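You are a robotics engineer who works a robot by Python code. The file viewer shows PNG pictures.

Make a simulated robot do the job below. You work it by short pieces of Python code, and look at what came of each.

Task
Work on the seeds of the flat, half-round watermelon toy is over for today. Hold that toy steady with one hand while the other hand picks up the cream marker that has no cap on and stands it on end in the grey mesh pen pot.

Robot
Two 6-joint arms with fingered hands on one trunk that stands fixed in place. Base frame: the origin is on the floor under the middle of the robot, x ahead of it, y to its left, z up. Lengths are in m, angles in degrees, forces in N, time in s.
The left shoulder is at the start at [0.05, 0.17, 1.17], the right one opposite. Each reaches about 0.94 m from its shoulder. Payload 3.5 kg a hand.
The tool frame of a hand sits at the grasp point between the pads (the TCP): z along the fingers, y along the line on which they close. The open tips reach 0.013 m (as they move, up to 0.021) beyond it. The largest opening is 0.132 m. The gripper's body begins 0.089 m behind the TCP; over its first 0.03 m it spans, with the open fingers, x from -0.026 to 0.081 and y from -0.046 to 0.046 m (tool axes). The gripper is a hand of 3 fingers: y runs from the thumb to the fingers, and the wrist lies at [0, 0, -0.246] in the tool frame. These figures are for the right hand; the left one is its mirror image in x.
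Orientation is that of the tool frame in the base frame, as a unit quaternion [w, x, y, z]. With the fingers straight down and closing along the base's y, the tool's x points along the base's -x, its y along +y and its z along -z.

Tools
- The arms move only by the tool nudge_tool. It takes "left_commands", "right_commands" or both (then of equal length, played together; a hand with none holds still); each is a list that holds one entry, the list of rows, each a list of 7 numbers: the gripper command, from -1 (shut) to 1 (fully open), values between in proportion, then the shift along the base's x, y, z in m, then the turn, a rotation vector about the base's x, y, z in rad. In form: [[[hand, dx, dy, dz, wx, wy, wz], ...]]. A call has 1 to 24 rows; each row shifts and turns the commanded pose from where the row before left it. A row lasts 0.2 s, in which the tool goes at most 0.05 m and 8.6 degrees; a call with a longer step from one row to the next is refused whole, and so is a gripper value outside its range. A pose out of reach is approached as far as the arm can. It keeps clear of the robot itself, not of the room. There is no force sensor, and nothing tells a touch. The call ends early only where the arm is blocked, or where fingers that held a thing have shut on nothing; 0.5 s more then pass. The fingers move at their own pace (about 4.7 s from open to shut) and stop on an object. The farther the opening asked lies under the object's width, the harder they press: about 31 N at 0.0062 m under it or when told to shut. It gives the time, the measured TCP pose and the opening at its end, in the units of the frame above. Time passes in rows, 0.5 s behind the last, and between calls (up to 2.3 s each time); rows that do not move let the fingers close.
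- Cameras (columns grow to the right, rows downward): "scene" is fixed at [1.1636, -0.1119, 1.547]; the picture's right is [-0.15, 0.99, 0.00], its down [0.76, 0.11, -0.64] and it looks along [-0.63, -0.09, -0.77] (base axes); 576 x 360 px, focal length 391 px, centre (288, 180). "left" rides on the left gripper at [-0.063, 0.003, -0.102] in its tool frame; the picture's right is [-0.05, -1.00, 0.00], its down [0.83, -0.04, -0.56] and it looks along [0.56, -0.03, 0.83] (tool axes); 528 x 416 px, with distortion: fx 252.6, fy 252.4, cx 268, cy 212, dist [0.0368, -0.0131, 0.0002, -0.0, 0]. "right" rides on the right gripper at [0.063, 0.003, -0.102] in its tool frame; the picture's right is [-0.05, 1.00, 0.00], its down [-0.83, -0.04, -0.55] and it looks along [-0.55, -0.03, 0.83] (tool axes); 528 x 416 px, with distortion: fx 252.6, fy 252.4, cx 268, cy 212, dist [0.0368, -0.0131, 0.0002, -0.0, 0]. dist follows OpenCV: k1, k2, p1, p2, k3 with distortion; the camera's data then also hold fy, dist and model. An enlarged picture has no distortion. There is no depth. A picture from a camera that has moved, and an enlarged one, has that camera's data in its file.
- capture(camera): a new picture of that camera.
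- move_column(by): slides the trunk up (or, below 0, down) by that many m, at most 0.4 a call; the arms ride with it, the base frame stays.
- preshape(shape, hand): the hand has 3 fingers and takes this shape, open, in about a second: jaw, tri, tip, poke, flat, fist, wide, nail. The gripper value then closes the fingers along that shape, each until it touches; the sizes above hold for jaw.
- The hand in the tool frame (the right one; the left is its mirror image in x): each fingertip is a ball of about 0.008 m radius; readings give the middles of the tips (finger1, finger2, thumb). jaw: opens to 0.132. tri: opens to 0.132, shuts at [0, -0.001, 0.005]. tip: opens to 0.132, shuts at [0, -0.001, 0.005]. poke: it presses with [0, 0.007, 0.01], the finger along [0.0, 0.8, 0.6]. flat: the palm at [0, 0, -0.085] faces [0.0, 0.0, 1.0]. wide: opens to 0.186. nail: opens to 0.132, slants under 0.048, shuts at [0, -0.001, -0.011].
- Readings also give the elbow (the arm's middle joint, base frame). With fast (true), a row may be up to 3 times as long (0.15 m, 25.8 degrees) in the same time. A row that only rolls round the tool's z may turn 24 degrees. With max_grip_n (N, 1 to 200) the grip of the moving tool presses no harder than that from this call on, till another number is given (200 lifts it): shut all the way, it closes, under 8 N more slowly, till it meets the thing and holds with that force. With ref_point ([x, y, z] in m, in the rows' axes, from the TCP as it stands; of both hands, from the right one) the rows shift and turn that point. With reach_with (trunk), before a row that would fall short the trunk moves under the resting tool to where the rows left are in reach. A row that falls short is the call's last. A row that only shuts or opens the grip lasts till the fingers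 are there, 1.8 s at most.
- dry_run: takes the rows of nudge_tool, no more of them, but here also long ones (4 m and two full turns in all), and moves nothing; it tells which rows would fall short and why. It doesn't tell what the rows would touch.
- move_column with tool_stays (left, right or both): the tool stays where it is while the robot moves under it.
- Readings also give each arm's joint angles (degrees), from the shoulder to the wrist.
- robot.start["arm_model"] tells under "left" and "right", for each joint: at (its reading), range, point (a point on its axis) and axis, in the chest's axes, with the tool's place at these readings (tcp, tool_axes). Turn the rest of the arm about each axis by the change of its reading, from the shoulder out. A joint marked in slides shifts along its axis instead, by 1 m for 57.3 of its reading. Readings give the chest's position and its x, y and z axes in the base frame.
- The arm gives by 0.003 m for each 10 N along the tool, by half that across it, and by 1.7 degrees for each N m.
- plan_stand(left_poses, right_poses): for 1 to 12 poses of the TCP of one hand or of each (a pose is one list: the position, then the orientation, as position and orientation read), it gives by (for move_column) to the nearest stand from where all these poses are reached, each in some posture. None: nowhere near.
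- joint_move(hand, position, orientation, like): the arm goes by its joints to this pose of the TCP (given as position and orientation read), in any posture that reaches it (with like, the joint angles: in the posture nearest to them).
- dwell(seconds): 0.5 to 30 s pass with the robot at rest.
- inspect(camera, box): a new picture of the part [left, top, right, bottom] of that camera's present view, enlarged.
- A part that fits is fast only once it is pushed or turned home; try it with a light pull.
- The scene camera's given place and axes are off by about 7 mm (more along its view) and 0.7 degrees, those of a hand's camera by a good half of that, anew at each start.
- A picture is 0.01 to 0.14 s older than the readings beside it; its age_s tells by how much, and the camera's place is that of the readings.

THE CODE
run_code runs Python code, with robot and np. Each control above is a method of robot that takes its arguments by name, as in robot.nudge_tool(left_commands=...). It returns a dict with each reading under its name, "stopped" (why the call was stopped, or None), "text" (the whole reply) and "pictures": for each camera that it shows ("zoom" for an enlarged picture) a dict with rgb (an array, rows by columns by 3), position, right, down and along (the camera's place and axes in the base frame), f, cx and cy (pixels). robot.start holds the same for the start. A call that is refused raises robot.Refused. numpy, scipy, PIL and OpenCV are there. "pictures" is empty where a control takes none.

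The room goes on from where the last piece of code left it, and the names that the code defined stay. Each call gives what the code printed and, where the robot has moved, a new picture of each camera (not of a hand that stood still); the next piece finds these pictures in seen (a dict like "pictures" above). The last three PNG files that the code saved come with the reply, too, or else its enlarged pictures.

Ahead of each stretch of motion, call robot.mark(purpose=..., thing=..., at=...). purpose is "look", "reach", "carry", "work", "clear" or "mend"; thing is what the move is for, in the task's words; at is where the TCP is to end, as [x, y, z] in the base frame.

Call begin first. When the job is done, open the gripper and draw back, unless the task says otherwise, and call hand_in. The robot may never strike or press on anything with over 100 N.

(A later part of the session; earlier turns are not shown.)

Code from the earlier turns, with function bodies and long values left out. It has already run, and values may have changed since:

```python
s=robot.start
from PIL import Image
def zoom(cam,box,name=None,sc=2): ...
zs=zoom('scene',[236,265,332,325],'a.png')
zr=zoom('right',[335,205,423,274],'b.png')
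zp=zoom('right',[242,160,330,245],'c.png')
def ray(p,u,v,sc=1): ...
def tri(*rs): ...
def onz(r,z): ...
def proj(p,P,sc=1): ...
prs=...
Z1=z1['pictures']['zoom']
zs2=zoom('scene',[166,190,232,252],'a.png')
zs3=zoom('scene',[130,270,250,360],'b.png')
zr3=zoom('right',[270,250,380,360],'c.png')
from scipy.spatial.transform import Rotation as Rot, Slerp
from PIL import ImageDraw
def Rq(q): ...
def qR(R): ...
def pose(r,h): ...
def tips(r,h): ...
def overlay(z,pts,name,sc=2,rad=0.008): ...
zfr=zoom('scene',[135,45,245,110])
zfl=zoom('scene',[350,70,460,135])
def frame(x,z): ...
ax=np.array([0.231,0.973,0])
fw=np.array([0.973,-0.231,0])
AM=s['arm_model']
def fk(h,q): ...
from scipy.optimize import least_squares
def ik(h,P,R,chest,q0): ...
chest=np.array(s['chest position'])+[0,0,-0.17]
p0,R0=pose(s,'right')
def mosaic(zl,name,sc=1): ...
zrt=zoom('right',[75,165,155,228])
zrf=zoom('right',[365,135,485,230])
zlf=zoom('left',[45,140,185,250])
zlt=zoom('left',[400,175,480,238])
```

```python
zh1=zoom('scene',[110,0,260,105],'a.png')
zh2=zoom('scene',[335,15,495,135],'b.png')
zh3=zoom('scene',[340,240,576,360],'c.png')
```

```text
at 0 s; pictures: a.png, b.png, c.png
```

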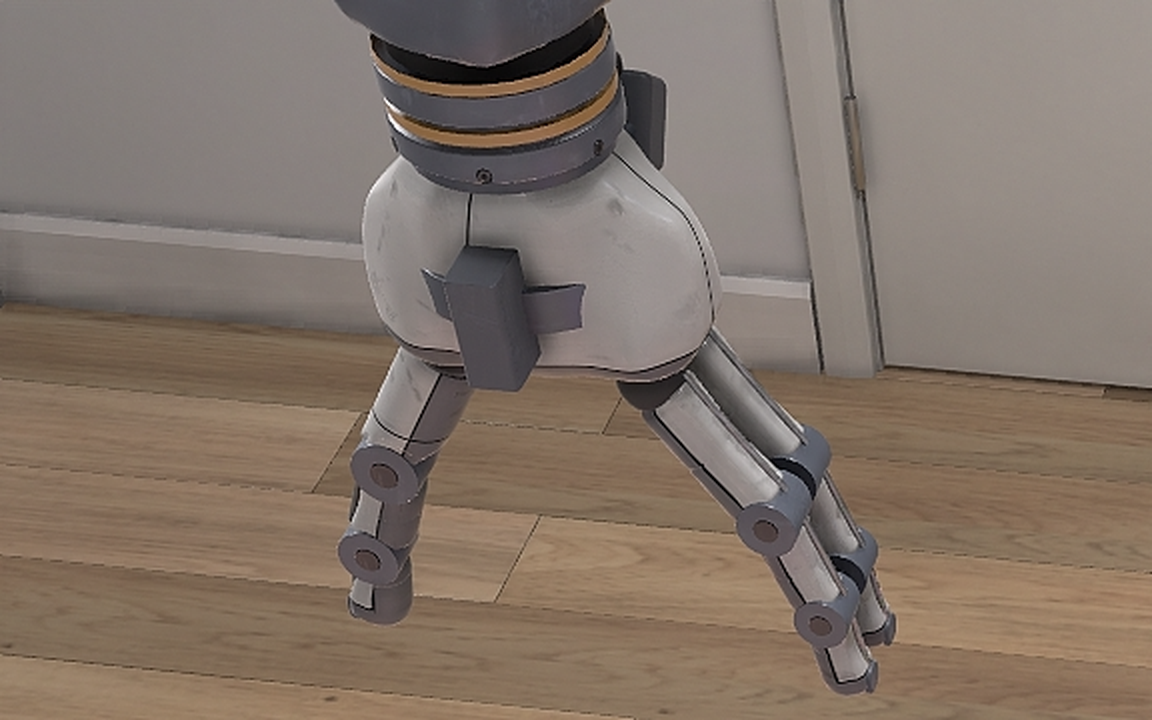

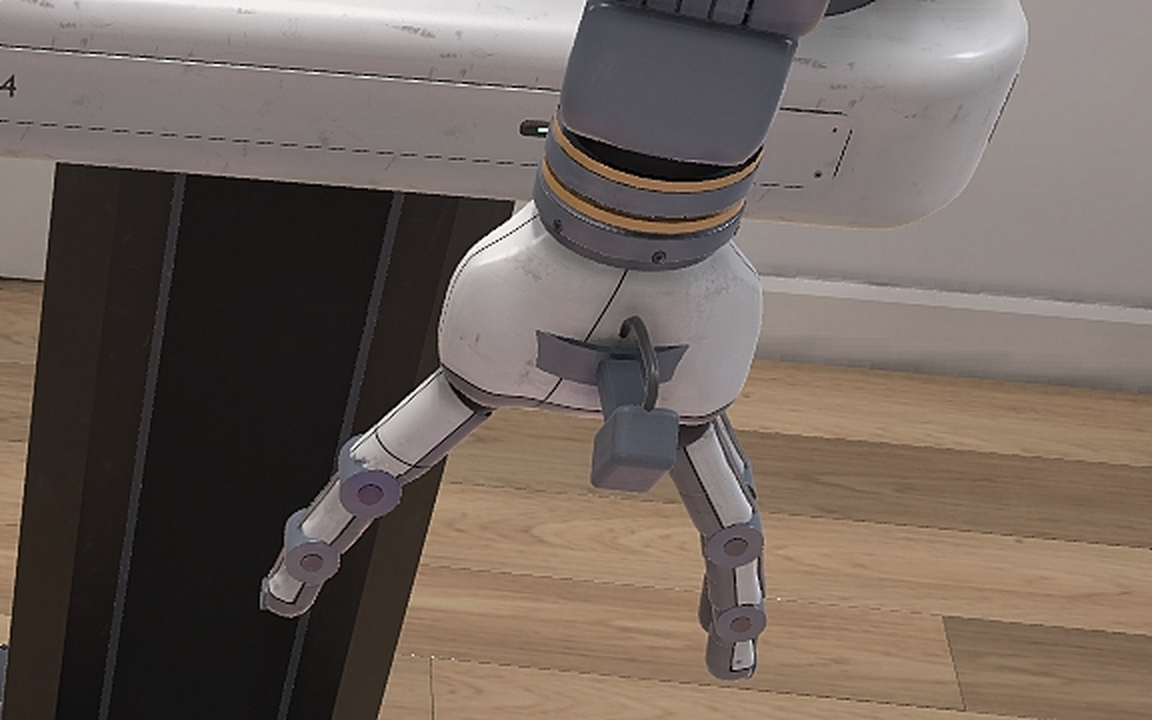

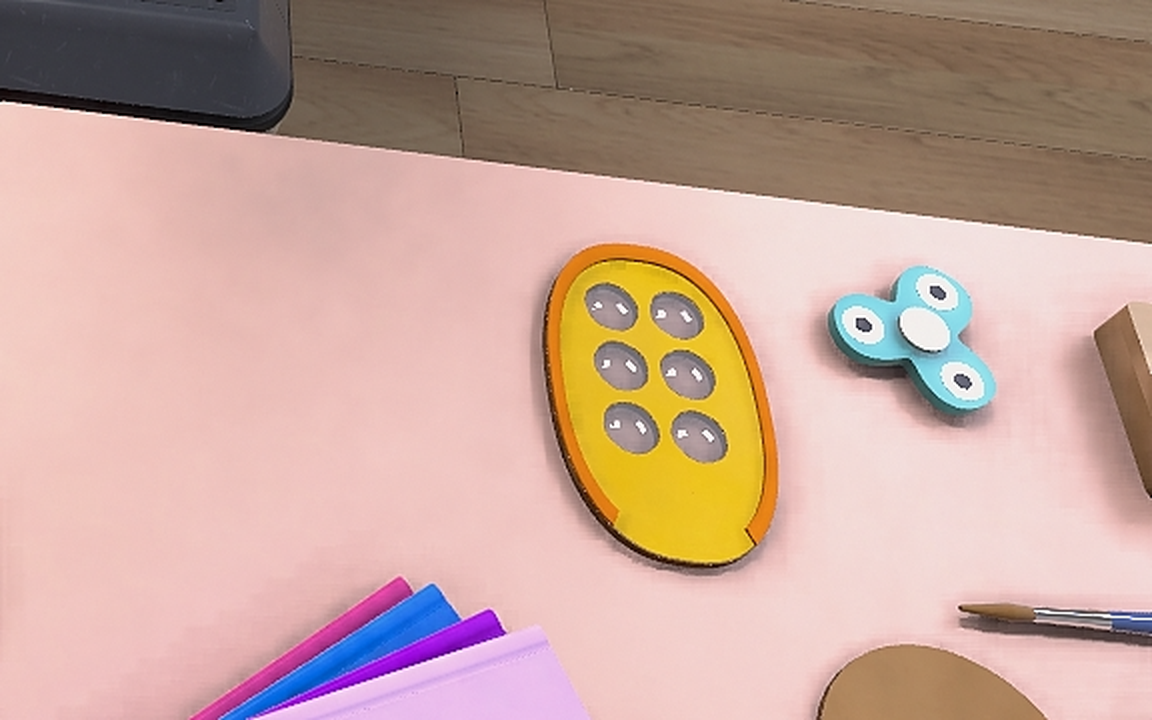

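```python
OBS=[]  # cam, pic, u,v (pic px), name or 3D, sigma(mm)
def add(cam,p,u,v,tgt,sc=2,sig=0.4): OBS.append((cam,{k:w for k,w in p.items() if k!='rgb'},u/sc,v/sc,tgt,sig))
CAL={c:np.zeros(6) for c in ('scene','right','left')}
def corr(cam,p,c=None):
    c=CAL[cam] if c is None else c
    B=np.c_[p['right'],p['down'],p['along']];B2=B@Rot.from_rotvec(c[3:]).as_matrix()
    q=dict(p);q['position']=np.array(p['position'])+B@c[:3];q['right'],q['down'],q['along']=B2.T;return q
PTS={}
def ba(verbose=True):
    names=sorted({o[4] for o in OBS if isinstance(o[4],str)})
    names=[n for n in names if sum(1 for o in OBS if isinstance(o[4],str) and o[4]==n)>1]
    cams=list(CAL)
    x0=np.r_[np.concatenate([CAL[c] for c in cams]),np.concatenate([tri(*[ray(corr(o[0],o[1]),o[2],o[3]) for o in OBS if isinstance(o[4],str) and o[4]==n])[0] for n in names])]
    use=[o for o in OBS if not isinstance(o[4],str) or o[4] in names]
    def f(x):
        r=[]
        for cam,p,u,v,t,sig in use:
            i=cams.index(cam);q=corr(cam,p,x[6*i:6*i+6])
            P=x[18+3*names.index(t):][:3] if isinstance(t,str) else t
            r+=list((proj(q,P)-[u,v])/p['f']*((P-q['position'])@q['along'])*1000/sig)
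        for i,c in enumerate(cams):
            sg=np.r_[.006,.006,.014,[np.radians(.6)]*3]*(1 if c=='scene' else .55)
            r+=list(x[6*i:6*i+6]/sg)
        return np.array(r)
    r=least_squares(f,x0,x_scale=0.001,loss='soft_l1',f_scale=2)
    for i,c in enumerate(cams):CAL[c]=r.x[6*i:6*i+6]
    for i,n in enumerate(names):PTS[n]=r.x[18+3*i:][:3]
    res=f(r.x)
    if verbose:
        for c in cams:print(c,CAL[c][:3]*1000,np.degrees(CAL[c][3:]))
        for n in names:print(n,PTS[n],[ (o[0][0],round(float(np.linalg.norm(res[2*j:2*j+2])*o[5]),1)) for j,o in enumerate(use) if isinstance(o[4],str) and o[4]==n])
        print('known',[(o[0][0],(res[2*j:2*j+2]*o[5]).round(1).tolist()) for j,o in enumerate(use) if not isinstance(o[4],str)])
for k,(a,b) in prs.items():
    sg=0.4 if k not in('butt','ring') else 1.5
    add('scene',zs,*a,k,sig=sg);add('right',zr,*b,k,sig=sg)
add('scene',zs2,538,236,'pot_top',sig=1.5);add('right',zp,535,553,'pot_top',sig=1.5)
add('scene',zs2,611,484,'pot_bot',sig=1.5);add('right',zp,505,282,'pot_bot',sig=1.5)
tr=tips(s,'right');tl=tips(s,'left')
for t,uv in zip(tr,[(972,492),(940,568),(230,461)]):add('scene',zfr,*uv,t,sig=1.2)
for t,uv in zip(tl,[(950,588),(936,508),(181,478)]):add('scene',zfl,*uv,t,sig=1.2)
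add('right',zrt,480,450,tr[2],sig=1);add('right',zrf,545,228,tr[0],sig=1);add('right',zrf,428,612,tr[1],sig=1)
add('left',zlf,236,110,tl[0],sc=1,sig=1);add('left',zlf,288,281,tl[1],sc=1,sig=1);add('left',zlt,245,215,tl[2],sc=1,sig=1)
ba()
zt=PTS['corner'][2]
for n,uv in dict(cornerR=(471,327),g1=(457,310),g2=(458,265),g3=(452,215),g4=(437,170),g5=(405,128),g6=(360,101),g7=(300,88),seed4=(398,232),seed4tip=(390,277),u3=(359,150),u3tip=(351,188),u2c=(294,137)).items():
    print(n,onz(ray(corr('scene',Z1),*uv),zt))
print('nib',onz(ray(corr('scene',zs),886,581,2),zt+0.012))
```

```text
scene [  2.1167   1.9376 -15.3902] [ 0.38    0.5715 -0.0695]
right [ 0.1201  3.9149 -0.347 ] [-0.2876 -0.1777  0.0464]
left [-3.3507 -1.644   3.7882] [ 0.0342 -0.0862 -0.0439]
butt [ 0.829  -0.2354  0.763 ] [('s', 0.2), ('r', 0.2)]
corner [ 0.8786 -0.2483  0.7555] [('s', 0.6), ('r', 0.6)]
pot_bot [ 0.6993 -0.3772  0.757 ] [('s', 0.1), ('r', 0.1)]
pot_top [ 0.699  -0.3771  0.8445] [('s', 0.3), ('r', 0.3)]
ring [ 0.8543 -0.1328  0.7651] [('s', 1.5), ('r', 1.3)]
s1 [ 0.87   -0.2243  0.7552] [('s', 0.1), ('r', 0.1)]
s2 [ 0.8744 -0.1845  0.755 ] [('s', 0.3), ('r', 0.2)]
s3 [ 0.8783 -0.1446  0.7551] [('s', 0.1), ('r', 0.1)]
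u2 [ 0.8348 -0.1585  0.7549] [('s', 0.1), ('r', 0.1)]
known [('s', [-0.9, 0.2]), ('s', [-0.2, 0.2]), ('s', [-0.0, -0.7]), ('s', [-0.1, 0.2]), ('s', [0.4, 0.4]), ('s', [0.2, -0.5]), ('r', [0.4, 0.1]), ('r', [0.1, -0.4]), ('r', [-0.0, 0.3]), ('l', [0.0, 0.1]), ('l', [-0.1, -0.0]), ('l', [-0.2, -0.2])]
cornerR [ 0.9075 -0.0429  0.7555]
g1 [ 0.8994 -0.0512  0.7555]
g2 [ 0.8743 -0.0524  0.7555]
g3 [ 0.8457 -0.0578  0.7555]
g4 [ 0.8196 -0.0686  0.7555]
g5 [ 0.7959 -0.0899  0.7555]
g6 [ 0.7823 -0.119   0.7555]
g7 [ 0.779  -0.1567  0.7555]
seed4 [ 0.8602 -0.088   0.7555]
seed4tip [ 0.8866 -0.09    0.7555]
u3 [ 0.8139 -0.116   0.7555]
u3tip [ 0.838  -0.118   0.7555]
u2c [ 0.8113 -0.1558  0.7555]
nib [ 0.8645 -0.1002  0.7675]
at 0 s; pictures: none, as the robot has not moved
```

```python
rad=np.radians
def zdir(head,tilt): return np.array([np.sin(rad(tilt))*np.cos(rad(head)),np.sin(rad(tilt))*np.sin(rad(head)),-np.cos(rad(tilt))])
ax=PTS['ring']-PTS['butt'];ax[2]=0;ax/=np.linalg.norm(ax);fw=np.array([ax[1],-ax[0],0])
def Rgrasp(t): return frame(-ax,fw*np.sin(rad(t))+np.array([0,0,-np.cos(rad(t))]))
G=np.array([0.852,-0.138,0.770])
for t in (26,27,28,29):print(t,ik('right',G,Rgrasp(t),chest,[0,90,0,15,0,-60,-160]).round(1))
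def Rleft(head,tilt,roll):
    z=zdir(head,tilt);return frame([0,0,-1],z)@Rot.from_rotvec([0,0,rad(roll)]).as_matrix()
w=0.019
for roll in (-17,0,17):
    R=Rleft(-50,60,roll);a=R@[0,-w,0.004];b=R@[0.012,w,0.005]
    print(roll,a,b,np.degrees(np.arctan2(*(b-a)[[1,0]])),ik('left',np.array([0.82,-0.069,0.772]),R,chest,s['left_joint angles']).round(1))
for head in (-60,-40,-20,0,20,40,55):
  for tl_ in (70,):
    R=frame([0,0,-1],zdir(head,tl_))
    Rg=Rgrasp(28);q=np.array([-4,90,0,15,-9,-60,-160.]);sl=Slerp([0,1],Rot.from_matrix([Rg,R]));Q=[]
    for u in np.linspace(0,1,21):
        q=ik('right',(1-u)*np.array([0.82,-0.16,0.85])+u*np.array([0.70,-0.377,0.97]),sl(u).as_matrix(),chest,q);Q.append(q)
    for z in np.linspace(0.97,0.855,8):
        q=ik('right',np.array([0.70,-0.377,z]),R,chest,q);Q.append(q)
    Q=np.array(Q);print(head,round(np.degrees(Rot.from_matrix(R@Rg.T).magnitude())),Q.min(0).round(0),Q.max(0).round(0),Q[-1].round(0))
```

```text
26 [  -4.8   89.3    0.    16.    -8.9  -64.8 -159.3]
27 [  -4.9   89.1    0.    15.8   -9.3  -63.7 -159. ]
28 [  -5.    88.9    0.    15.6   -9.8  -62.6 -158.7]
29 [  -5.1   88.8    0.    15.4  -10.3  -61.5 -158.4]
-17 [-0.0099 -0.0165  0.0028] [ 0.0085  0.0126 -0.0172] 57.61937519537037 [ -6.8  80.6   0.   12.9  56.6 -45.3  35. ]
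0 [-0.0123 -0.0149 -0.002 ] [ 0.0135  0.0135 -0.0129] 47.69433325508391 [ -6.8  80.6   0.   12.9  56.6 -45.3  18. ]
17 [-0.0135 -0.0122 -0.0068] [ 0.0175  0.0129 -0.0076] 39.017667249926625 [ -6.8  80.6   0.   12.9  56.6 -45.3   1. ]
-60 130 [  -3.   83.    0.    6.  -71.  -69. -162.] [  1.  96.   0.  14.  -8. -47.  -5.] [  1.  83.   0.   7. -71. -59.  -5.]
-40 115 [  -3.   83.    0.    3.  -65.  -69. -162.] [  7.  96.   0.  14.  -8. -34. -17.] [  7.  83.   0.   3. -65. -34. -17.]
-20 101 [  -3.   82.    0.    2.  -15.  -69. -162.] [ 16.  97.   0.  14.   4. -13. -74.] [ 16.  82.   0.   2. -15. -13. -74.]
0 89 [  -3.   83.    0.    3.   -8.  -69. -162.] [  26.   98.    0.   14.   61.  -28. -137.] [  26.   83.    0.    3.   61.  -28. -157.]
20 80 [  -3.   83.    0.    6.   -8.  -69. -173.] [  33.   98.    0.   14.   70.  -53. -159.] [  33.   83.    0.    6.   70.  -53. -173.]
40 74 [  -3.   84.    0.   10.   -8.  -80. -181.] [  37.   99.    0.   14.   71.  -68. -162.] [  37.   84.    0.   10.   71.  -76. -181.]
55 72 [  -3.   85.    0.   12.   -8.  -94. -186.] [  37.   99.    0.   14.   70.  -69. -162.] [  37.   85.    0.   13.   70.  -90. -186.]
at 0 s; pictures: none, as the robot has not moved
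```

```python
def gcmd(o): return float(np.clip(-1+2*o/0.132,-1,1))
def bez(P,u):
    P=[np.array(p,float) for p in P]
    while len(P)>1:P=[(1-u)*a+u*b for a,b in zip(P[:-1],P[1:])]
    return P[0]
def ease(u): u=np.clip(u,0,1);return u*u*(3-2*u)
def path(ctrl,R0,R1,n,r0=0,r1=1):
    sl=Slerp([0,1],Rot.from_matrix([R0,R1]))
    return [(bez(ctrl,ease(u)),sl(float(ease((u-r0)/(r1-r0)))).as_matrix()) for u in np.linspace(0,1,n+1)]
def rows(ps,g):
    g=[g]*(len(ps)-1) if np.isscalar(g) else g
    return [[[float(gg)]+[float(v) for v in np.r_[b[0]-a[0],Rot.from_matrix(b[1]@a[1].T).as_rotvec()]] for a,b,gg in zip(ps[:-1],ps[1:],g)]]
def show(r):
    print('stopped',r['stopped'],'t',r['clock'],'chest',r['chest position'])
    for h in('left','right'):print(h,r[h+'_position'],r[h+'_orientation'],r[h+'_opening'],r[h+'_joint angles'],'\n   tips',r[h+'_fingertips'],'\n   base',np.array(tips(r,h)).round(4).tolist())
Rpre=np.array([0.815,-0.155,0.832]);Lpre=np.array([0.803,-0.049,0.815])
robot.mark(purpose='reach',thing='watermelon toy and the cream marker on it',at=[0.539,-0.398,0.885])
r=robot.move_column(by=-0.17);show(r)
pr,Rr=pose(r,'right');pl,Rl=pose(r,'left')
RL=Rleft(-55,60,17)
psR=path([pr,[0.60,-0.26,0.91],[0.76,-0.18,0.90],Rpre],Rr,Rgrasp(28),20)
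psL=path([pl,[0.62,0.05,0.87],[0.75,0.01,0.87],Lpre],Rl,RL,20)
print(robot.dry_run(left_commands=rows(psL,gcmd(0.021)),right_commands=rows(psR,gcmd(0.034)))['text'])
for ps in(psL,psR):
    a=np.array(rows(ps,0)[0]);print(np.linalg.norm(a[:,1:4],axis=1).max(),np.degrees(np.linalg.norm(a[:,4:],axis=1).max()))
```

```text
stopped None t 2.6 chest [0.0012, -0.0006, 1.0002]
left [0.5222, 0.0472, 0.856] [-0.001, 0.0, 1.0, 0.001] 0.1317 [-14.6, 101.9, 0.0, 4.5, 0.0, -101.9, 104.6] 
   tips [[-0.0113, 0.0739, 0.0046], [0.0122, 0.0742, 0.0045], [-0.0002, -0.0752, 0.0042]] 
   base [[0.5335, 0.1211, 0.8515], [0.51, 0.1214, 0.8517], [0.5224, -0.028, 0.8516]]
right [0.5399, -0.3973, 0.8848] [-0.001, 0.0, 1.0, 0.0] 0.1321 [24.9, 103.7, 0.0, 7.8, 0.0, -103.8, -114.9] 
   tips [[0.0119, 0.0738, 0.0047], [-0.0123, 0.074, 0.0048], [-0.0002, -0.075, 0.0039]] 
   base [[0.528, -0.3235, 0.8801], [0.5522, -0.3233, 0.88], [0.5401, -0.4723, 0.8809]]
every row is in reach
left fingertips at the last pose, as now bent (base frame): [[0.87, -0.027, 0.841], [0.869, -0.013, 0.821], [0.74, -0.083, 0.794]]
right fingertips at the last pose, as now bent (base frame): [[0.751, -0.151, 0.794], [0.756, -0.127, 0.794], [0.881, -0.17, 0.865]]
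0.024479487197947385 6.813246552092319
0.031145879337998148 6.011250367398149
at 3 s; pictures: scene, right, left
```

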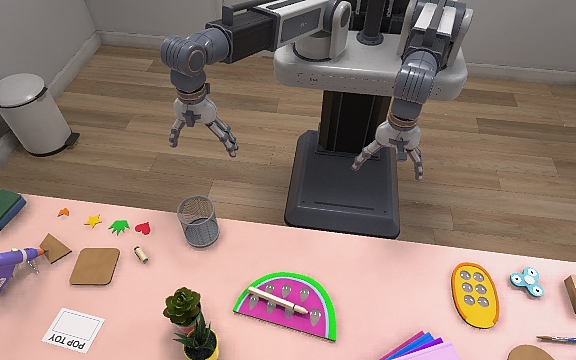

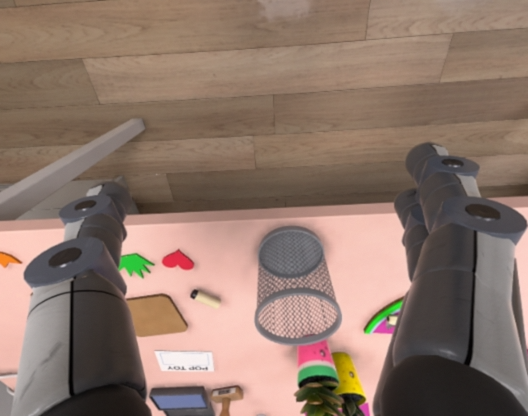

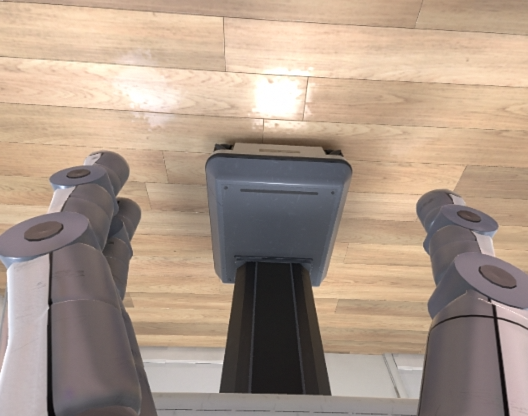

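```python
zp2=zoom('right',[225,220,375,350],'a.png')
r1=r
robot.mark(purpose='reach',thing='watermelon toy (left hand) and cream marker (right hand)',at=Rpre.tolist())
r=robot.nudge_tool(left_commands=rows(psL,gcmd(0.021)),right_commands=rows(psR,gcmd(0.034)));show(r)
r2=r
```

```text
stopped None t 7.8 chest [0.0015, -0.0002, 1.0002]
left [0.8028, -0.0489, 0.8154] [0.473, 0.507, 0.702, -0.165] 0.0209 [-4.0, 84.5, 0.0, 12.2, 56.6, -53.8, -0.3] 
   tips [[-0.0117, 0.0174, 0.0053], [0.0123, 0.0192, 0.0055], [-0.0006, -0.02, 0.004]] 
   base [[0.821, -0.0516, 0.8268], [0.8217, -0.0377, 0.8072], [0.7875, -0.0607, 0.8089]]
right [0.8149, -0.1533, 0.8342] [0.151, -0.599, 0.763, -0.191] 0.0338 [-3.8, 94.5, 0.0, 13.5, -8.9, -67.8, -161.0] 
   tips [[0.0121, 0.0255, 0.0054], [-0.0117, 0.0251, 0.005], [0.0001, -0.0253, 0.0048]] 
   base [[0.7927, -0.1603, 0.8174], [0.7985, -0.1372, 0.818], [0.8387, -0.1592, 0.8419]]
at 8 s; pictures: scene, right, left, a.png
```

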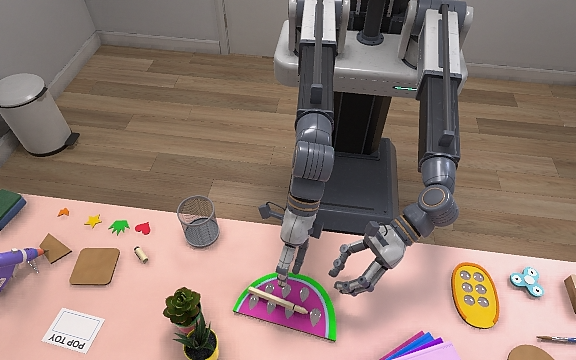

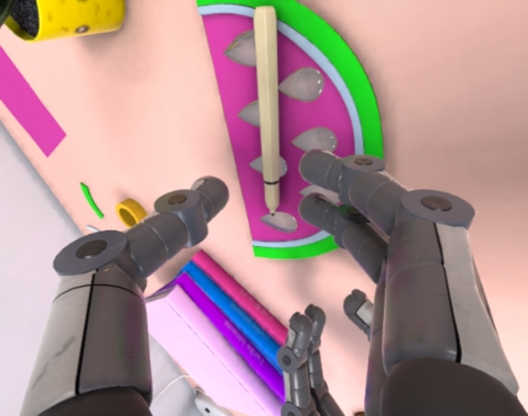

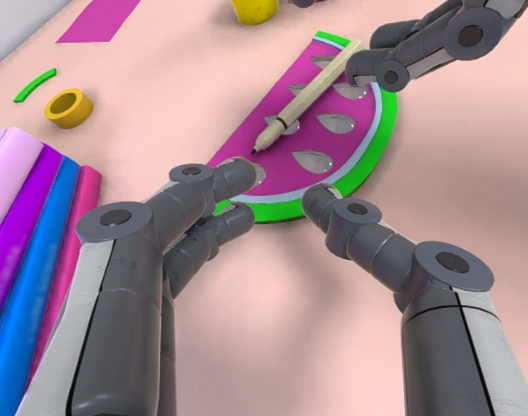

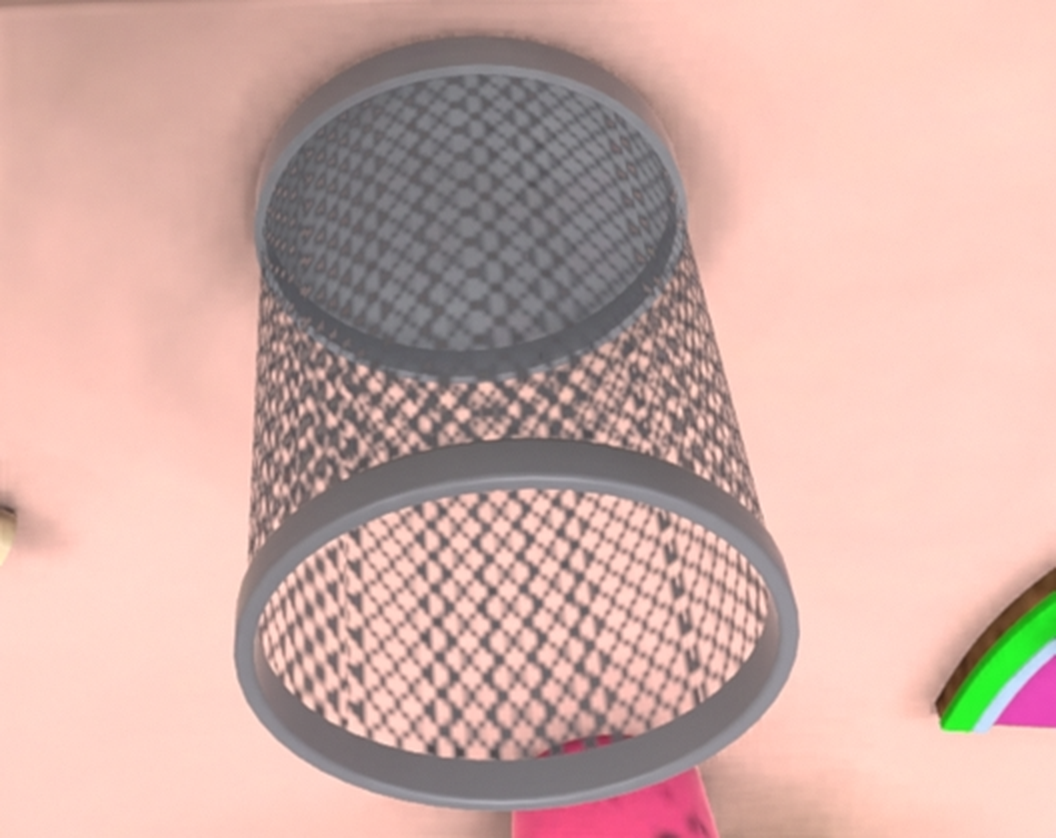

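```python
zr4=zoom('right',[175,0,345,135],'a.png')
zr5=zoom('right',[195,128,365,263],'b.png')
zl4=zoom('left',[235,100,400,230],'c.png')
c=robot.capture(camera='scene');print(c['text'])
print(zr4['position'],seen['right']['position'])
```

```text
taken
[ 0.7495 -0.2028  0.9205] [ 0.7495 -0.2028  0.9205]
at 8 s; pictures: a.png, b.png, c.png
```

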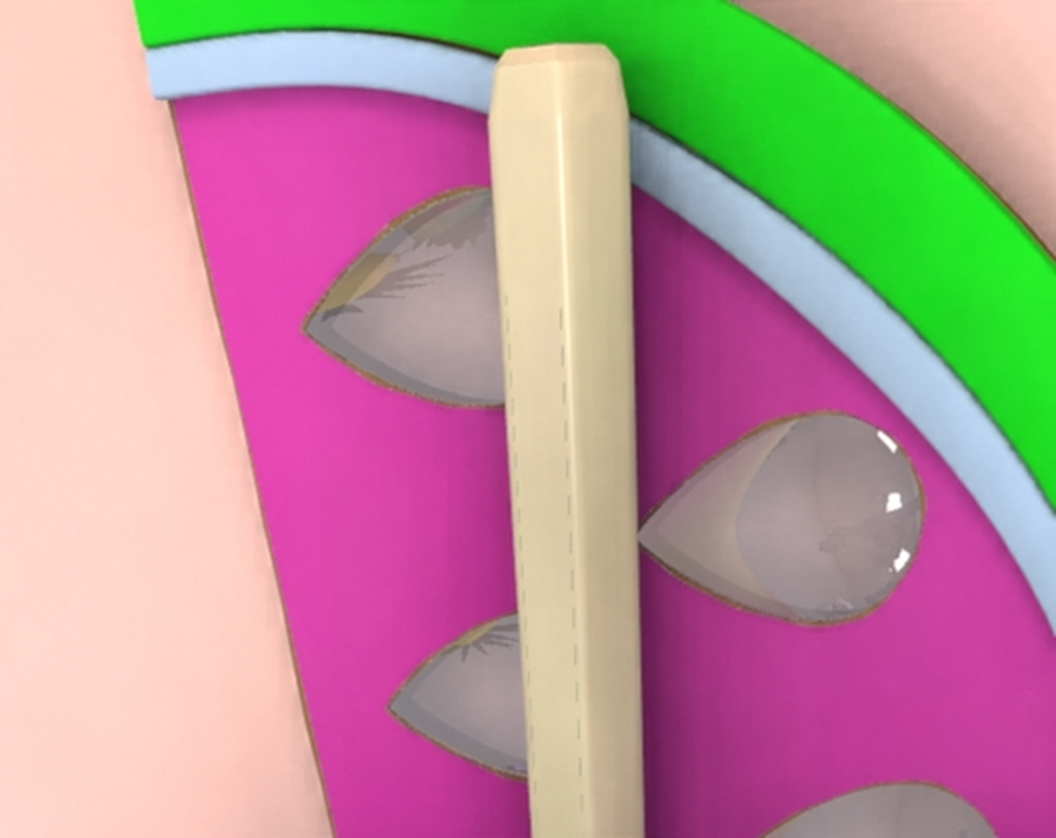

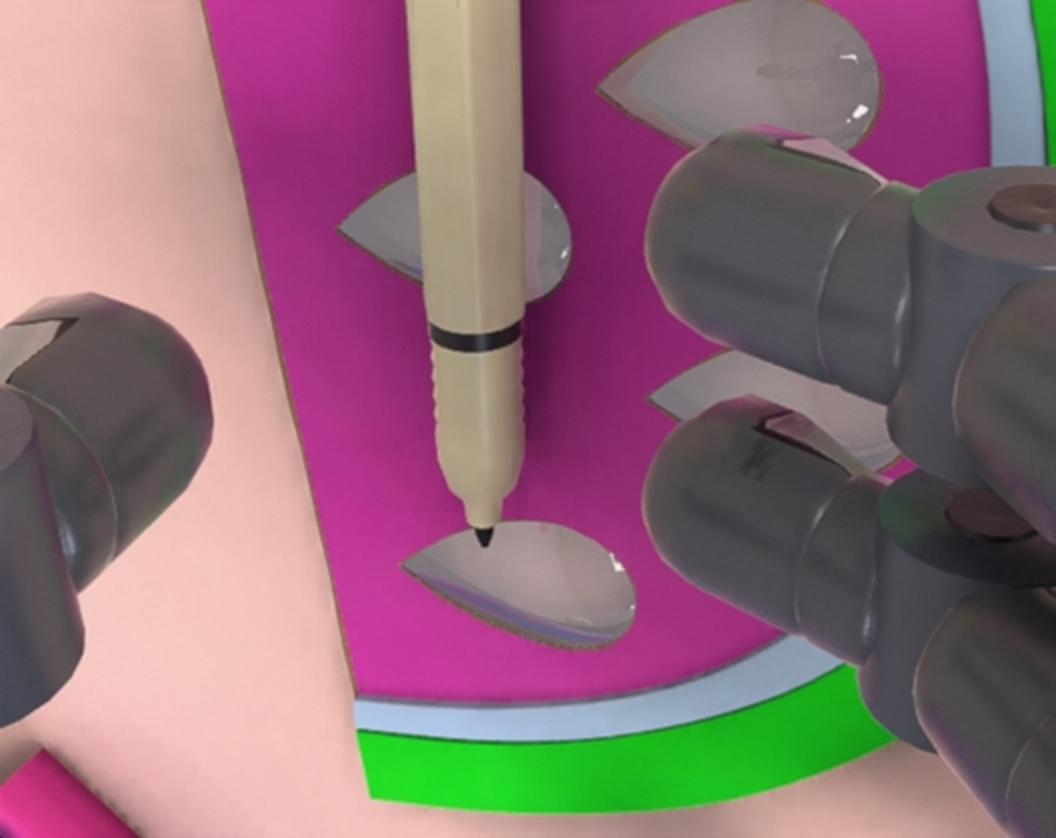

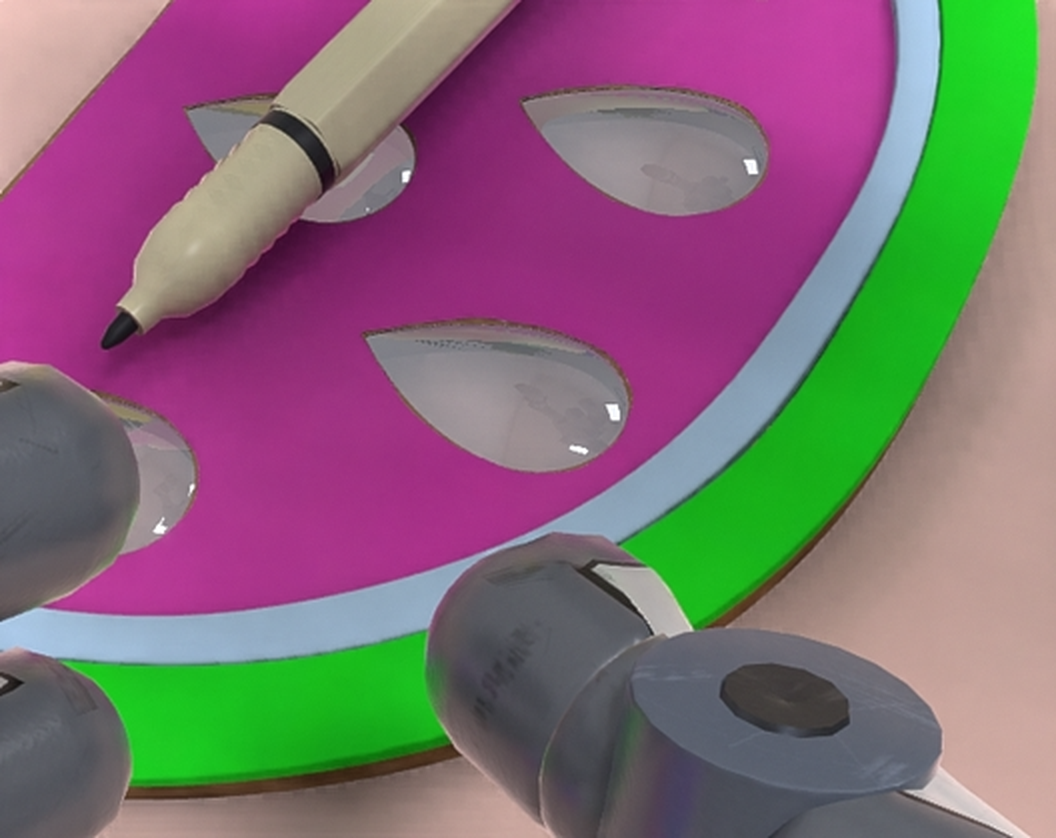

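```python
zl5=zoom('left',[270,20,400,122],'a.png')
zs5=zoom('scene',[250,245,400,345],'b.png')
zr6=zoom('right',[265,275,395,378],'c.png')
```

```text
at 8 s; pictures: a.png, b.png, c.png
```

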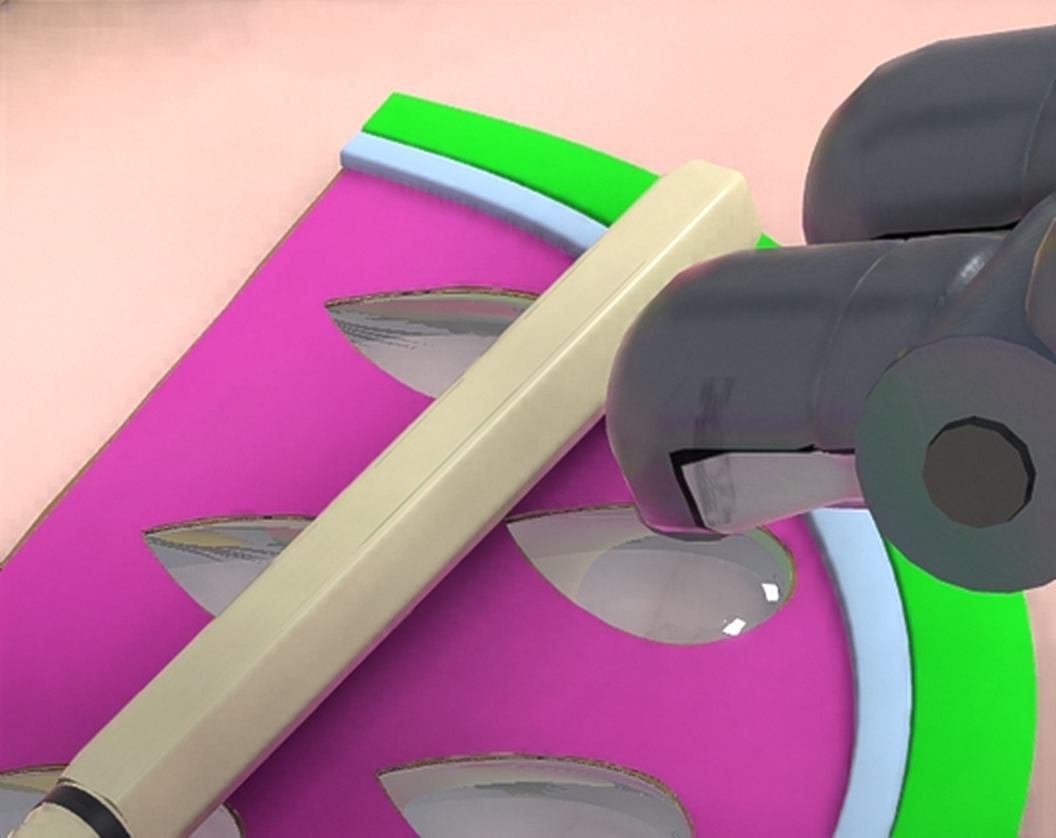

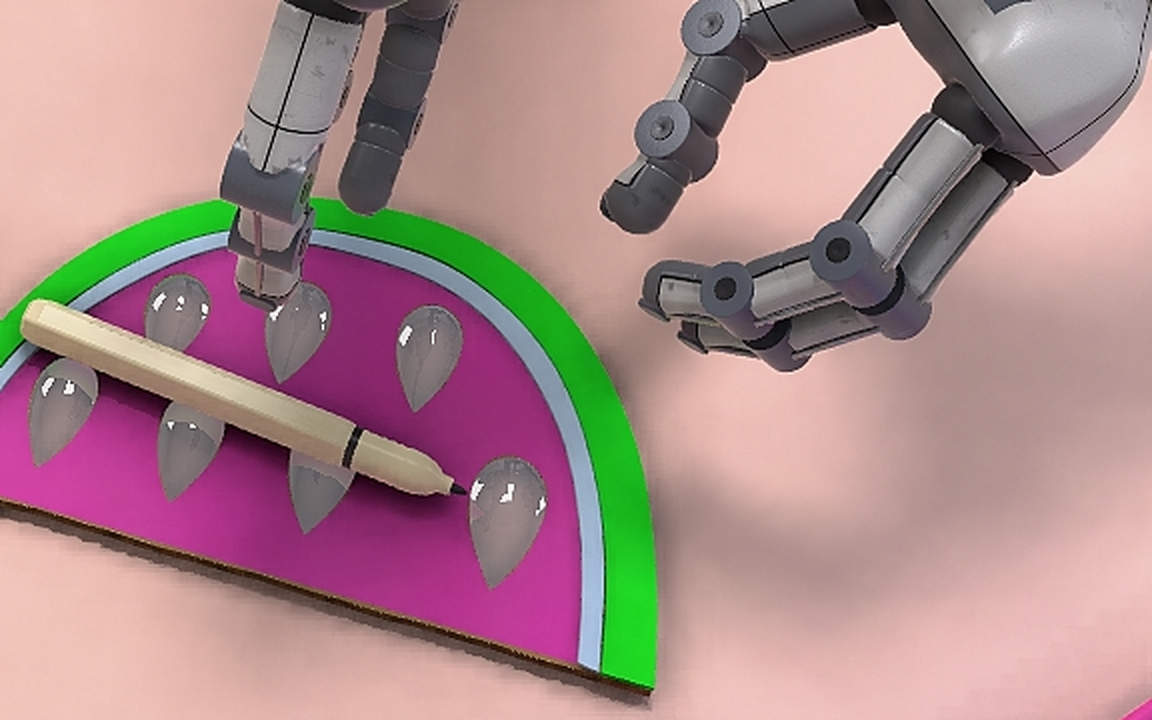

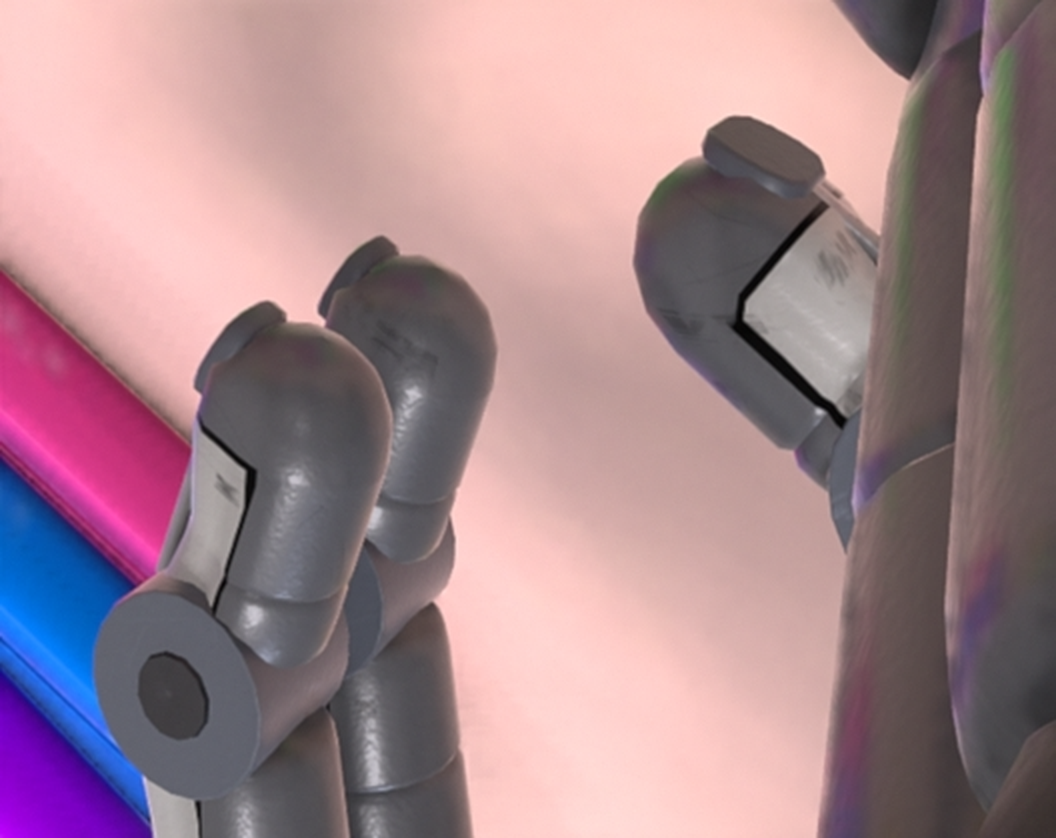

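```python
for k,uv in dict(s1=(302,328),s2=(387,707),u1=(637,538),corner=(168,99)).items():add('right',zr4,*uv,k,sig=0.3 if k!='corner' else 1.5)
for k,uv in dict(s3=(335,229),u2=(596,90),u3=(646,400),s4=(400,566),nib=(485,546),gR=(371,798),ring=(476,329)).items():add('right',zr5,*uv,k,sig=0.3 if k!='ring' else 1)
for k,uv in dict(s3=(184,106),u2=(521,99),u3=(362,334),nib=(106,345),ring=(293,157)).items():add('left',zl4,*uv,k,sig=0.3 if k!='ring' else 1)
for k,uv in dict(s1=(324,302),s2=(141,532),u1=(506,518),gL=(394,93)).items():add('left',zl5,*uv,k,sig=0.3)
for k,uv in dict(u3=(799,448),nib=(885,581)).items():add('scene',zs,*uv,k)
for k,uv in dict(s4=(492,590),gR=(652,688)).items():add('scene',zs5,*uv,k)
add('scene',zs3,918,323,'gL');add('right',zr,52,643,'gL');add('right',zp2,943,730,'gL')
add('right',zp2,516,640,'pot_top',sig=2.5);add('right',zp2,470,222,'pot_bot',sig=2.5)
tr=tips(r2,'right');tl=tips(r2,'left')
for t,uv in zip(tl,[(297,415),(410,342),(735,252)]):add('right',zr6,*uv,t,sig=0.8)
for t,uv in zip(tr,[(750,240),(737,497),(108,408)]):add('right',zr5,*uv,t,sig=0.8)
add('left',zl4,545,662,tl[2],sig=.8);add('left',zl4,28,755,tl[1],sig=1);add('left',zl4,24,483,tl[0],sig=1)
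add('left',zl5,735,405,tr[1],sig=1.2);add('left',zl5,915,195,tr[0],sig=1.5)
add('scene',zs5,638,202,tl[2],sig=1);add('scene',zs5,366,186,tr[1],sig=1)
ba()
```

```text
scene [  6.6133   3.6819 -13.5254] [ 0.5479  0.3023 -0.1668]
right [0.6398 3.1455 0.2715] [-0.4756 -0.0476 -0.0801]
left [-4.5123 -1.8021  4.5367] [ 0.1804 -0.138  -0.3102]
butt [ 0.8283 -0.2342  0.7647] [('s', 0.2), ('r', 0.2)]
corner [ 0.8778 -0.2468  0.7573] [('s', 0.7), ('r', 0.6), ('r', 0.5)]
gL [ 0.8764 -0.259   0.7586] [('l', 0.3), ('s', 0.4), ('r', 0.2), ('r', 1.4)]
gR [ 0.9057 -0.0424  0.7586] [('r', 0.3), ('s', 0.5)]
nib [ 0.8619 -0.0995  0.7657] [('r', 0.1), ('l', 0.2), ('s', 0.2)]
pot_bot [ 0.6993 -0.3763  0.7587] [('s', 0.2), ('r', 0.6), ('r', 1.1)]
pot_top [ 0.6989 -0.3762  0.8457] [('s', 0.3), ('r', 0.7), ('r', 1.1)]
ring [ 0.853  -0.1322  0.7667] [('s', 1.4), ('r', 1.6), ('r', 0.2), ('l', 0.3)]
s1 [ 0.8693 -0.223   0.7571] [('s', 0.1), ('r', 0.2), ('r', 0.0), ('l', 0.1)]
s2 [ 0.8736 -0.1833  0.7569] [('s', 0.3), ('r', 0.2), ('r', 0.1), ('l', 0.1)]
s3 [ 0.8772 -0.1437  0.7571] [('s', 0.2), ('r', 0.1), ('r', 0.1), ('l', 0.1)]
s4 [ 0.8851 -0.0892  0.7565] [('r', 0.0), ('s', 0.0)]
u1 [ 0.8351 -0.194   0.7574] [('r', 0.1), ('l', 0.1)]
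u2 [ 0.8341 -0.1576  0.7571] [('s', 0.0), ('r', 0.4), ('r', 0.3), ('l', 0.1)]
u3 [ 0.8371 -0.117   0.757 ] [('r', 0.1), ('l', 0.1), ('s', 0.0)]
known [('s', [-1.4, 0.5]), ('s', [-0.8, 0.4]), ('s', [-0.3, -0.5]), ('s', [0.5, 0.9]), ('s', [1.1, 1.1]), ('s', [0.3, -0.0]), ('r', [-0.8, 0.3]), ('r', [-0.3, 0.1]), ('r', [-0.6, 0.8]), ('l', [1.0, 0.1]), ('l', [0.8, 0.1]), ('l', [1.6, 0.6]), ('r', [-0.2, -0.2]), ('r', [-1.2, -0.7]), ('r', [0.8, 0.6]), ('r', [0.7, 0.0]), ('r', [0.2, 1.2]), ('r', [-0.4, 0.7]), ('l', [-0.1, -0.9]), ('l', [-1.3, 0.2]), ('l', [0.6, -0.4]), ('l', [-1.3, 0.0]), ('l', [0.3, 0.3]), ('s', [-0.9, 0.4]), ('s', [0.6, 0.5])]
at 8 s; pictures: none, as the robot has not moved
```

```python
sil=[('right',zr4,[(490,130),(505,400),(530,820),(631,130),(636,400),(644,820)]),
     ('right',zr5,[(408,10),(424,300),(520,10),(525,300)]),
     ('left',zl5,[(640,196),(400,435),(100,737),(600,418),(400,615),(200,812)]),
     ('scene',zs,[(200,264),(450,362),(680,457),(180,340),(450,450),(660,533)])]
RS=[ray(corr(c,p),*uv,2) for c,p,l in sil for uv in l]
def fitaxis(RS,A0,B0,r0=0.007):
    A0=np.array(A0);B0=np.array(B0);d0=(B0-A0)/np.linalg.norm(B0-A0);E=frame([1,0.1,0.2],d0)[:,:2]
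    def f(x):
        A=A0+E@x[:2];B=B0+E@x[2:4];d=(B-A)/np.linalg.norm(B-A)
        return np.array([abs((o-A)@np.cross(d,e))/np.linalg.norm(np.cross(d,e))-x[4] for o,e in RS])*1000
    r=least_squares(f,[0,0,0,0,r0],x_scale=.001);x=r.x
    return A0+E@x[:2],B0+E@x[2:4],x[4],r.fun.round(1)
A,B,rm,res=fitaxis(RS,PTS['butt'],PTS['ring']);print(A,B,rm,res)
d=(B-A)/np.linalg.norm(B-A);print(d,np.linalg.norm(B-A),(PTS['nib']-A)@d,PTS['nib']-A-d*((PTS['nib']-A)@d))
def intool(rr,h,cam,p,u,v,x,sc=2):
    P,R=pose(rr,h);o,e=ray(corr(cam,p),u,v,sc);o=R.T@(o-P);e=R.T@e;return o+e*(x-o[0])/e[0]
print('R f distal',intool(r2,'right','left',zl5,978,472,-0.0225),intool(r2,'right','right',zr5,1035,205,0.0225))
print('R f prox',intool(r2,'right','right',seen['right'],435,203,0.024,1),'thumb',intool(r2,'right','right',seen['right'],176,200,0.0115,1),intool(r2,'right','right',seen['right'],90,249,0.013,1))
print('L thumb',intool(r2,'left','left',zl4,785,697,-0.0115),intool(r2,'left','left',seen['left'],452,262,-0.013,1))
for uv in [(150,665),(150,781),(400,637),(420,750),(650,527),(760,585),(780,412),(870,465),(880,250),(960,300)]:print(uv,onz(ray(corr('left',zl4),*uv,2),0.7586))
for uv in [(150,615),(400,578),(620,485),(750,360)]:print('white in',uv,onz(ray(corr('left',zl4),*uv,2),0.7586))
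# seed highlights -> dome height
print(tri(ray(corr('left',zl4),665,178,2),ray(corr('right',zr5),780,72,2)))
print(robot.start['text'][-300:])
```

```text
[ 0.828  -0.2341  0.7652] [ 0.8538 -0.1323  0.7657] 0.006429034622480304 [-0.2 -0.1 -0.1  0.   0.   0.  -0.3 -0.2  0.  -0.1  0.3  0.1 -0.3  0.2
 -0.2 -0.6  0.1  0.5  0.   0.3  0.4  0.1]
[0.2455 0.9694 0.0044] 0.1050207644982036 0.1388582140436023 [-0.0002  0.0001 -0.0001]
R f distal [-0.0225  0.0401 -0.015 ] [ 0.0225  0.0379 -0.0145]
R f prox [ 0.024   0.0461 -0.0468] thumb [ 0.0115 -0.0329 -0.0178] [ 0.013  -0.0487 -0.0464]
L thumb [-0.0115 -0.0285 -0.0184] [-0.013  -0.0462 -0.0463]
(150, 665) [ 0.8387 -0.0662  0.7586]
(150, 781) [ 0.8317 -0.0537  0.7586]
(400, 637) [ 0.8141 -0.08    0.7586]
(420, 750) [ 0.8063 -0.0685  0.7586]
(650, 527) [ 0.7946 -0.1026  0.7586]
(760, 585) [ 0.7814 -0.0999  0.7586]
(780, 412) [ 0.7871 -0.1214  0.7586]
(870, 465) [ 0.776  -0.118   0.7586]
(880, 250) [ 0.7845 -0.1462  0.7586]
(960, 300) [ 0.7743 -0.1421  0.7586]
white in (150, 615) [ 0.8419 -0.0719  0.7586]
white in (400, 578) [ 0.8173 -0.0867  0.7586]
white in (620, 485) [ 0.7996 -0.1065  0.7586]
white in (750, 360) [ 0.7926 -0.127   0.7586]
(array([ 0.8138, -0.1552,  0.7519]), [0.0003, 0.0003])
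48], [-0.0002, -0.075, 0.0039]]
right_joint angles: [24.8, 103.8, 0.0, 7.8, 0.0, -103.8, -114.8]
right_elbow: [0.4506, -0.3578, 1.2794]
trunk travel left (down, up): [-0.655, 0.055]
chest position: [0.0011, -0.0007, 1.169]
chest axes: [[1.0, 0.0, -0.0009], [0.0, 1.0, 0.0004], [0.0009, -0.0004, 1.0]]
at 8 s; pictures: none, as the robot has not moved
```

```python
chest=np.array(r['chest position'])
mA=A.copy();md=d.copy();mh=np.degrees(np.arctan2(md[1],md[0]));print(mh)
def pinch(st,psi,tau,lam,flip=False,zc=0.7675):
    # Lf: horizontal-ish line near->far
    hd=rad(mh-90-psi);Lf=np.array([np.cos(hd)*np.cos(rad(tau)),np.sin(hd)*np.cos(rad(tau)),np.sin(rad(tau))])
    m=np.array([-np.sin(hd),np.cos(hd),0]);up=np.cross(Lf,m)
    z=m*np.sin(rad(lam))-up*np.cos(rad(lam))
    th=np.array([0,-0.0135,0.0045]);fa=np.array([-0.012 if flip else 0.012,0.0128,0.005])
    Lt=(fa-th) if flip else (th-fa)
    R=frame(z,Lf)@frame([0,0,1],Lt).T
    P=mA+md*st;P[2]=zc+0.0145*np.sin(rad(tau))
    return P-R@(th+fa)/2,R
Rn=pose(r,'right')[1]
for flip in (False,True):
  for psi,tau,lam in [(0,18,25),(10,12,35),(15,8,40),(20,5,40),(20,4,45),(25,0,45),(25,2,40),(25,5,35),(30,0,38),(30,4,30)]:
    p,R=pinch(0.028,psi,tau,lam,flip)
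    q=ik('right',p,R,chest,[10,90,0,15,30,-70,-160 if not flip else 0])
    print(flip,psi,tau,lam,q.round(1),'cam',(p+R@[0.075,0.003,-0.1]).round(3),'turn',round(np.degrees(Rot.from_matrix(R@Rn.T).magnitude())))
print(fk('right',r['right_joint angles'])[0]+chest,r['right_position'])
print('plant',tri(ray(corr('scene',zs3),505,225,2),ray(corr('right',zr3),402,500,2)),tri(ray(corr('scene',zs3),658,187,2),ray(corr('right',zr3),480,285,2)))
```

```text
75.78784686203642
False 0 18 25 [   9.7   89.3    0.    16.4   24.9  -72.2 -159.3] cam [ 0.762 -0.292  0.829] turn 38
False 10 12 35 [  12.1   87.9    0.    16.6   33.7  -72.7 -153.4] cam [ 0.753 -0.292  0.814] turn 51
False 15 8 40 [  13.4   87.     0.    16.6   38.5  -72.5 -150.1] cam [ 0.748 -0.29   0.806] turn 59
False 20 5 40 [  13.2   87.     0.    16.4   37.9  -71.6 -144. ] cam [ 0.743 -0.283  0.807] turn 63
False 20 4 45 [  14.6   85.8    0.    16.4   43.7  -71.4 -147. ] cam [ 0.742 -0.286  0.797] turn 66
False 25 0 45 [  14.5   85.7    0.    16.3   43.5  -70.6 -140.6] cam [ 0.737 -0.279  0.799] turn 71
False 25 2 40 [  13.1   86.9    0.    16.3   37.4  -70.6 -138. ] cam [ 0.738 -0.276  0.808] turn 67
False 25 5 35 [  11.3   88.     0.    16.1   30.9  -69.9 -135.6] cam [ 0.738 -0.271  0.817] turn 63
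False 30 0 38 [  12.3   87.3    0.    16.1   34.5  -69.7 -131.1] cam [ 0.735 -0.267  0.813] turn 70
False 30 4 30 [   9.6   88.9    0.    16.3   24.3  -70.4 -126.7] cam [ 0.737 -0.259  0.827] turn 65
True 0 18 25 [  9.6  88.9   0.   15.7  25.1 -69.8 -28.5] cam [ 0.773 -0.167  0.882] turn 159
True 10 12 35 [ 11.9  87.7   0.   15.9  33.6 -70.3 -22.4] cam [ 0.782 -0.181  0.889] turn 171
True 15 8 40 [ 13.1  86.8   0.   15.9  38.3 -70.2 -19. ] cam [ 0.787 -0.191  0.892] turn 178
True 20 5 40 [ 12.8  86.8   0.   15.8  37.4 -69.3 -12.7] cam [ 0.794 -0.19   0.894] turn 177
True 20 4 45 [ 14.2  85.7   0.   15.7  43.4 -69.1 -15.8] cam [ 0.789 -0.201  0.893] turn 175
True 25 0 45 [ 14.   85.6   0.   15.6  42.9 -68.4  -9.1] cam [ 0.797 -0.202  0.894] turn 169
True 25 2 40 [ 12.6  86.8   0.   15.6  36.7 -68.4  -6.5] cam [ 0.8   -0.191  0.895] turn 171
True 25 5 35 [ 10.8  87.9   0.   15.5  30.  -67.7  -4. ] cam [ 0.802 -0.178  0.894] turn 173
True 30 0 38 [ 11.7  87.3   0.   15.5  33.5 -67.6   0.7] cam [ 0.808 -0.188  0.896] turn 166
True 30 4 30 [  9.   88.8   0.   15.7  23.  -68.4   5.2] cam [ 0.814 -0.169  0.894] turn 169
[ 0.8153 -0.1543  0.8358] [0.8149, -0.1533, 0.8342]
plant (array([ 0.9101, -0.3369,  0.8706]), [0.0017, 0.0017]) (array([ 0.8799, -0.3148,  0.8315]), [0.0001, 0.0001])
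at 8 s; pictures: none, as the robot has not moved
```

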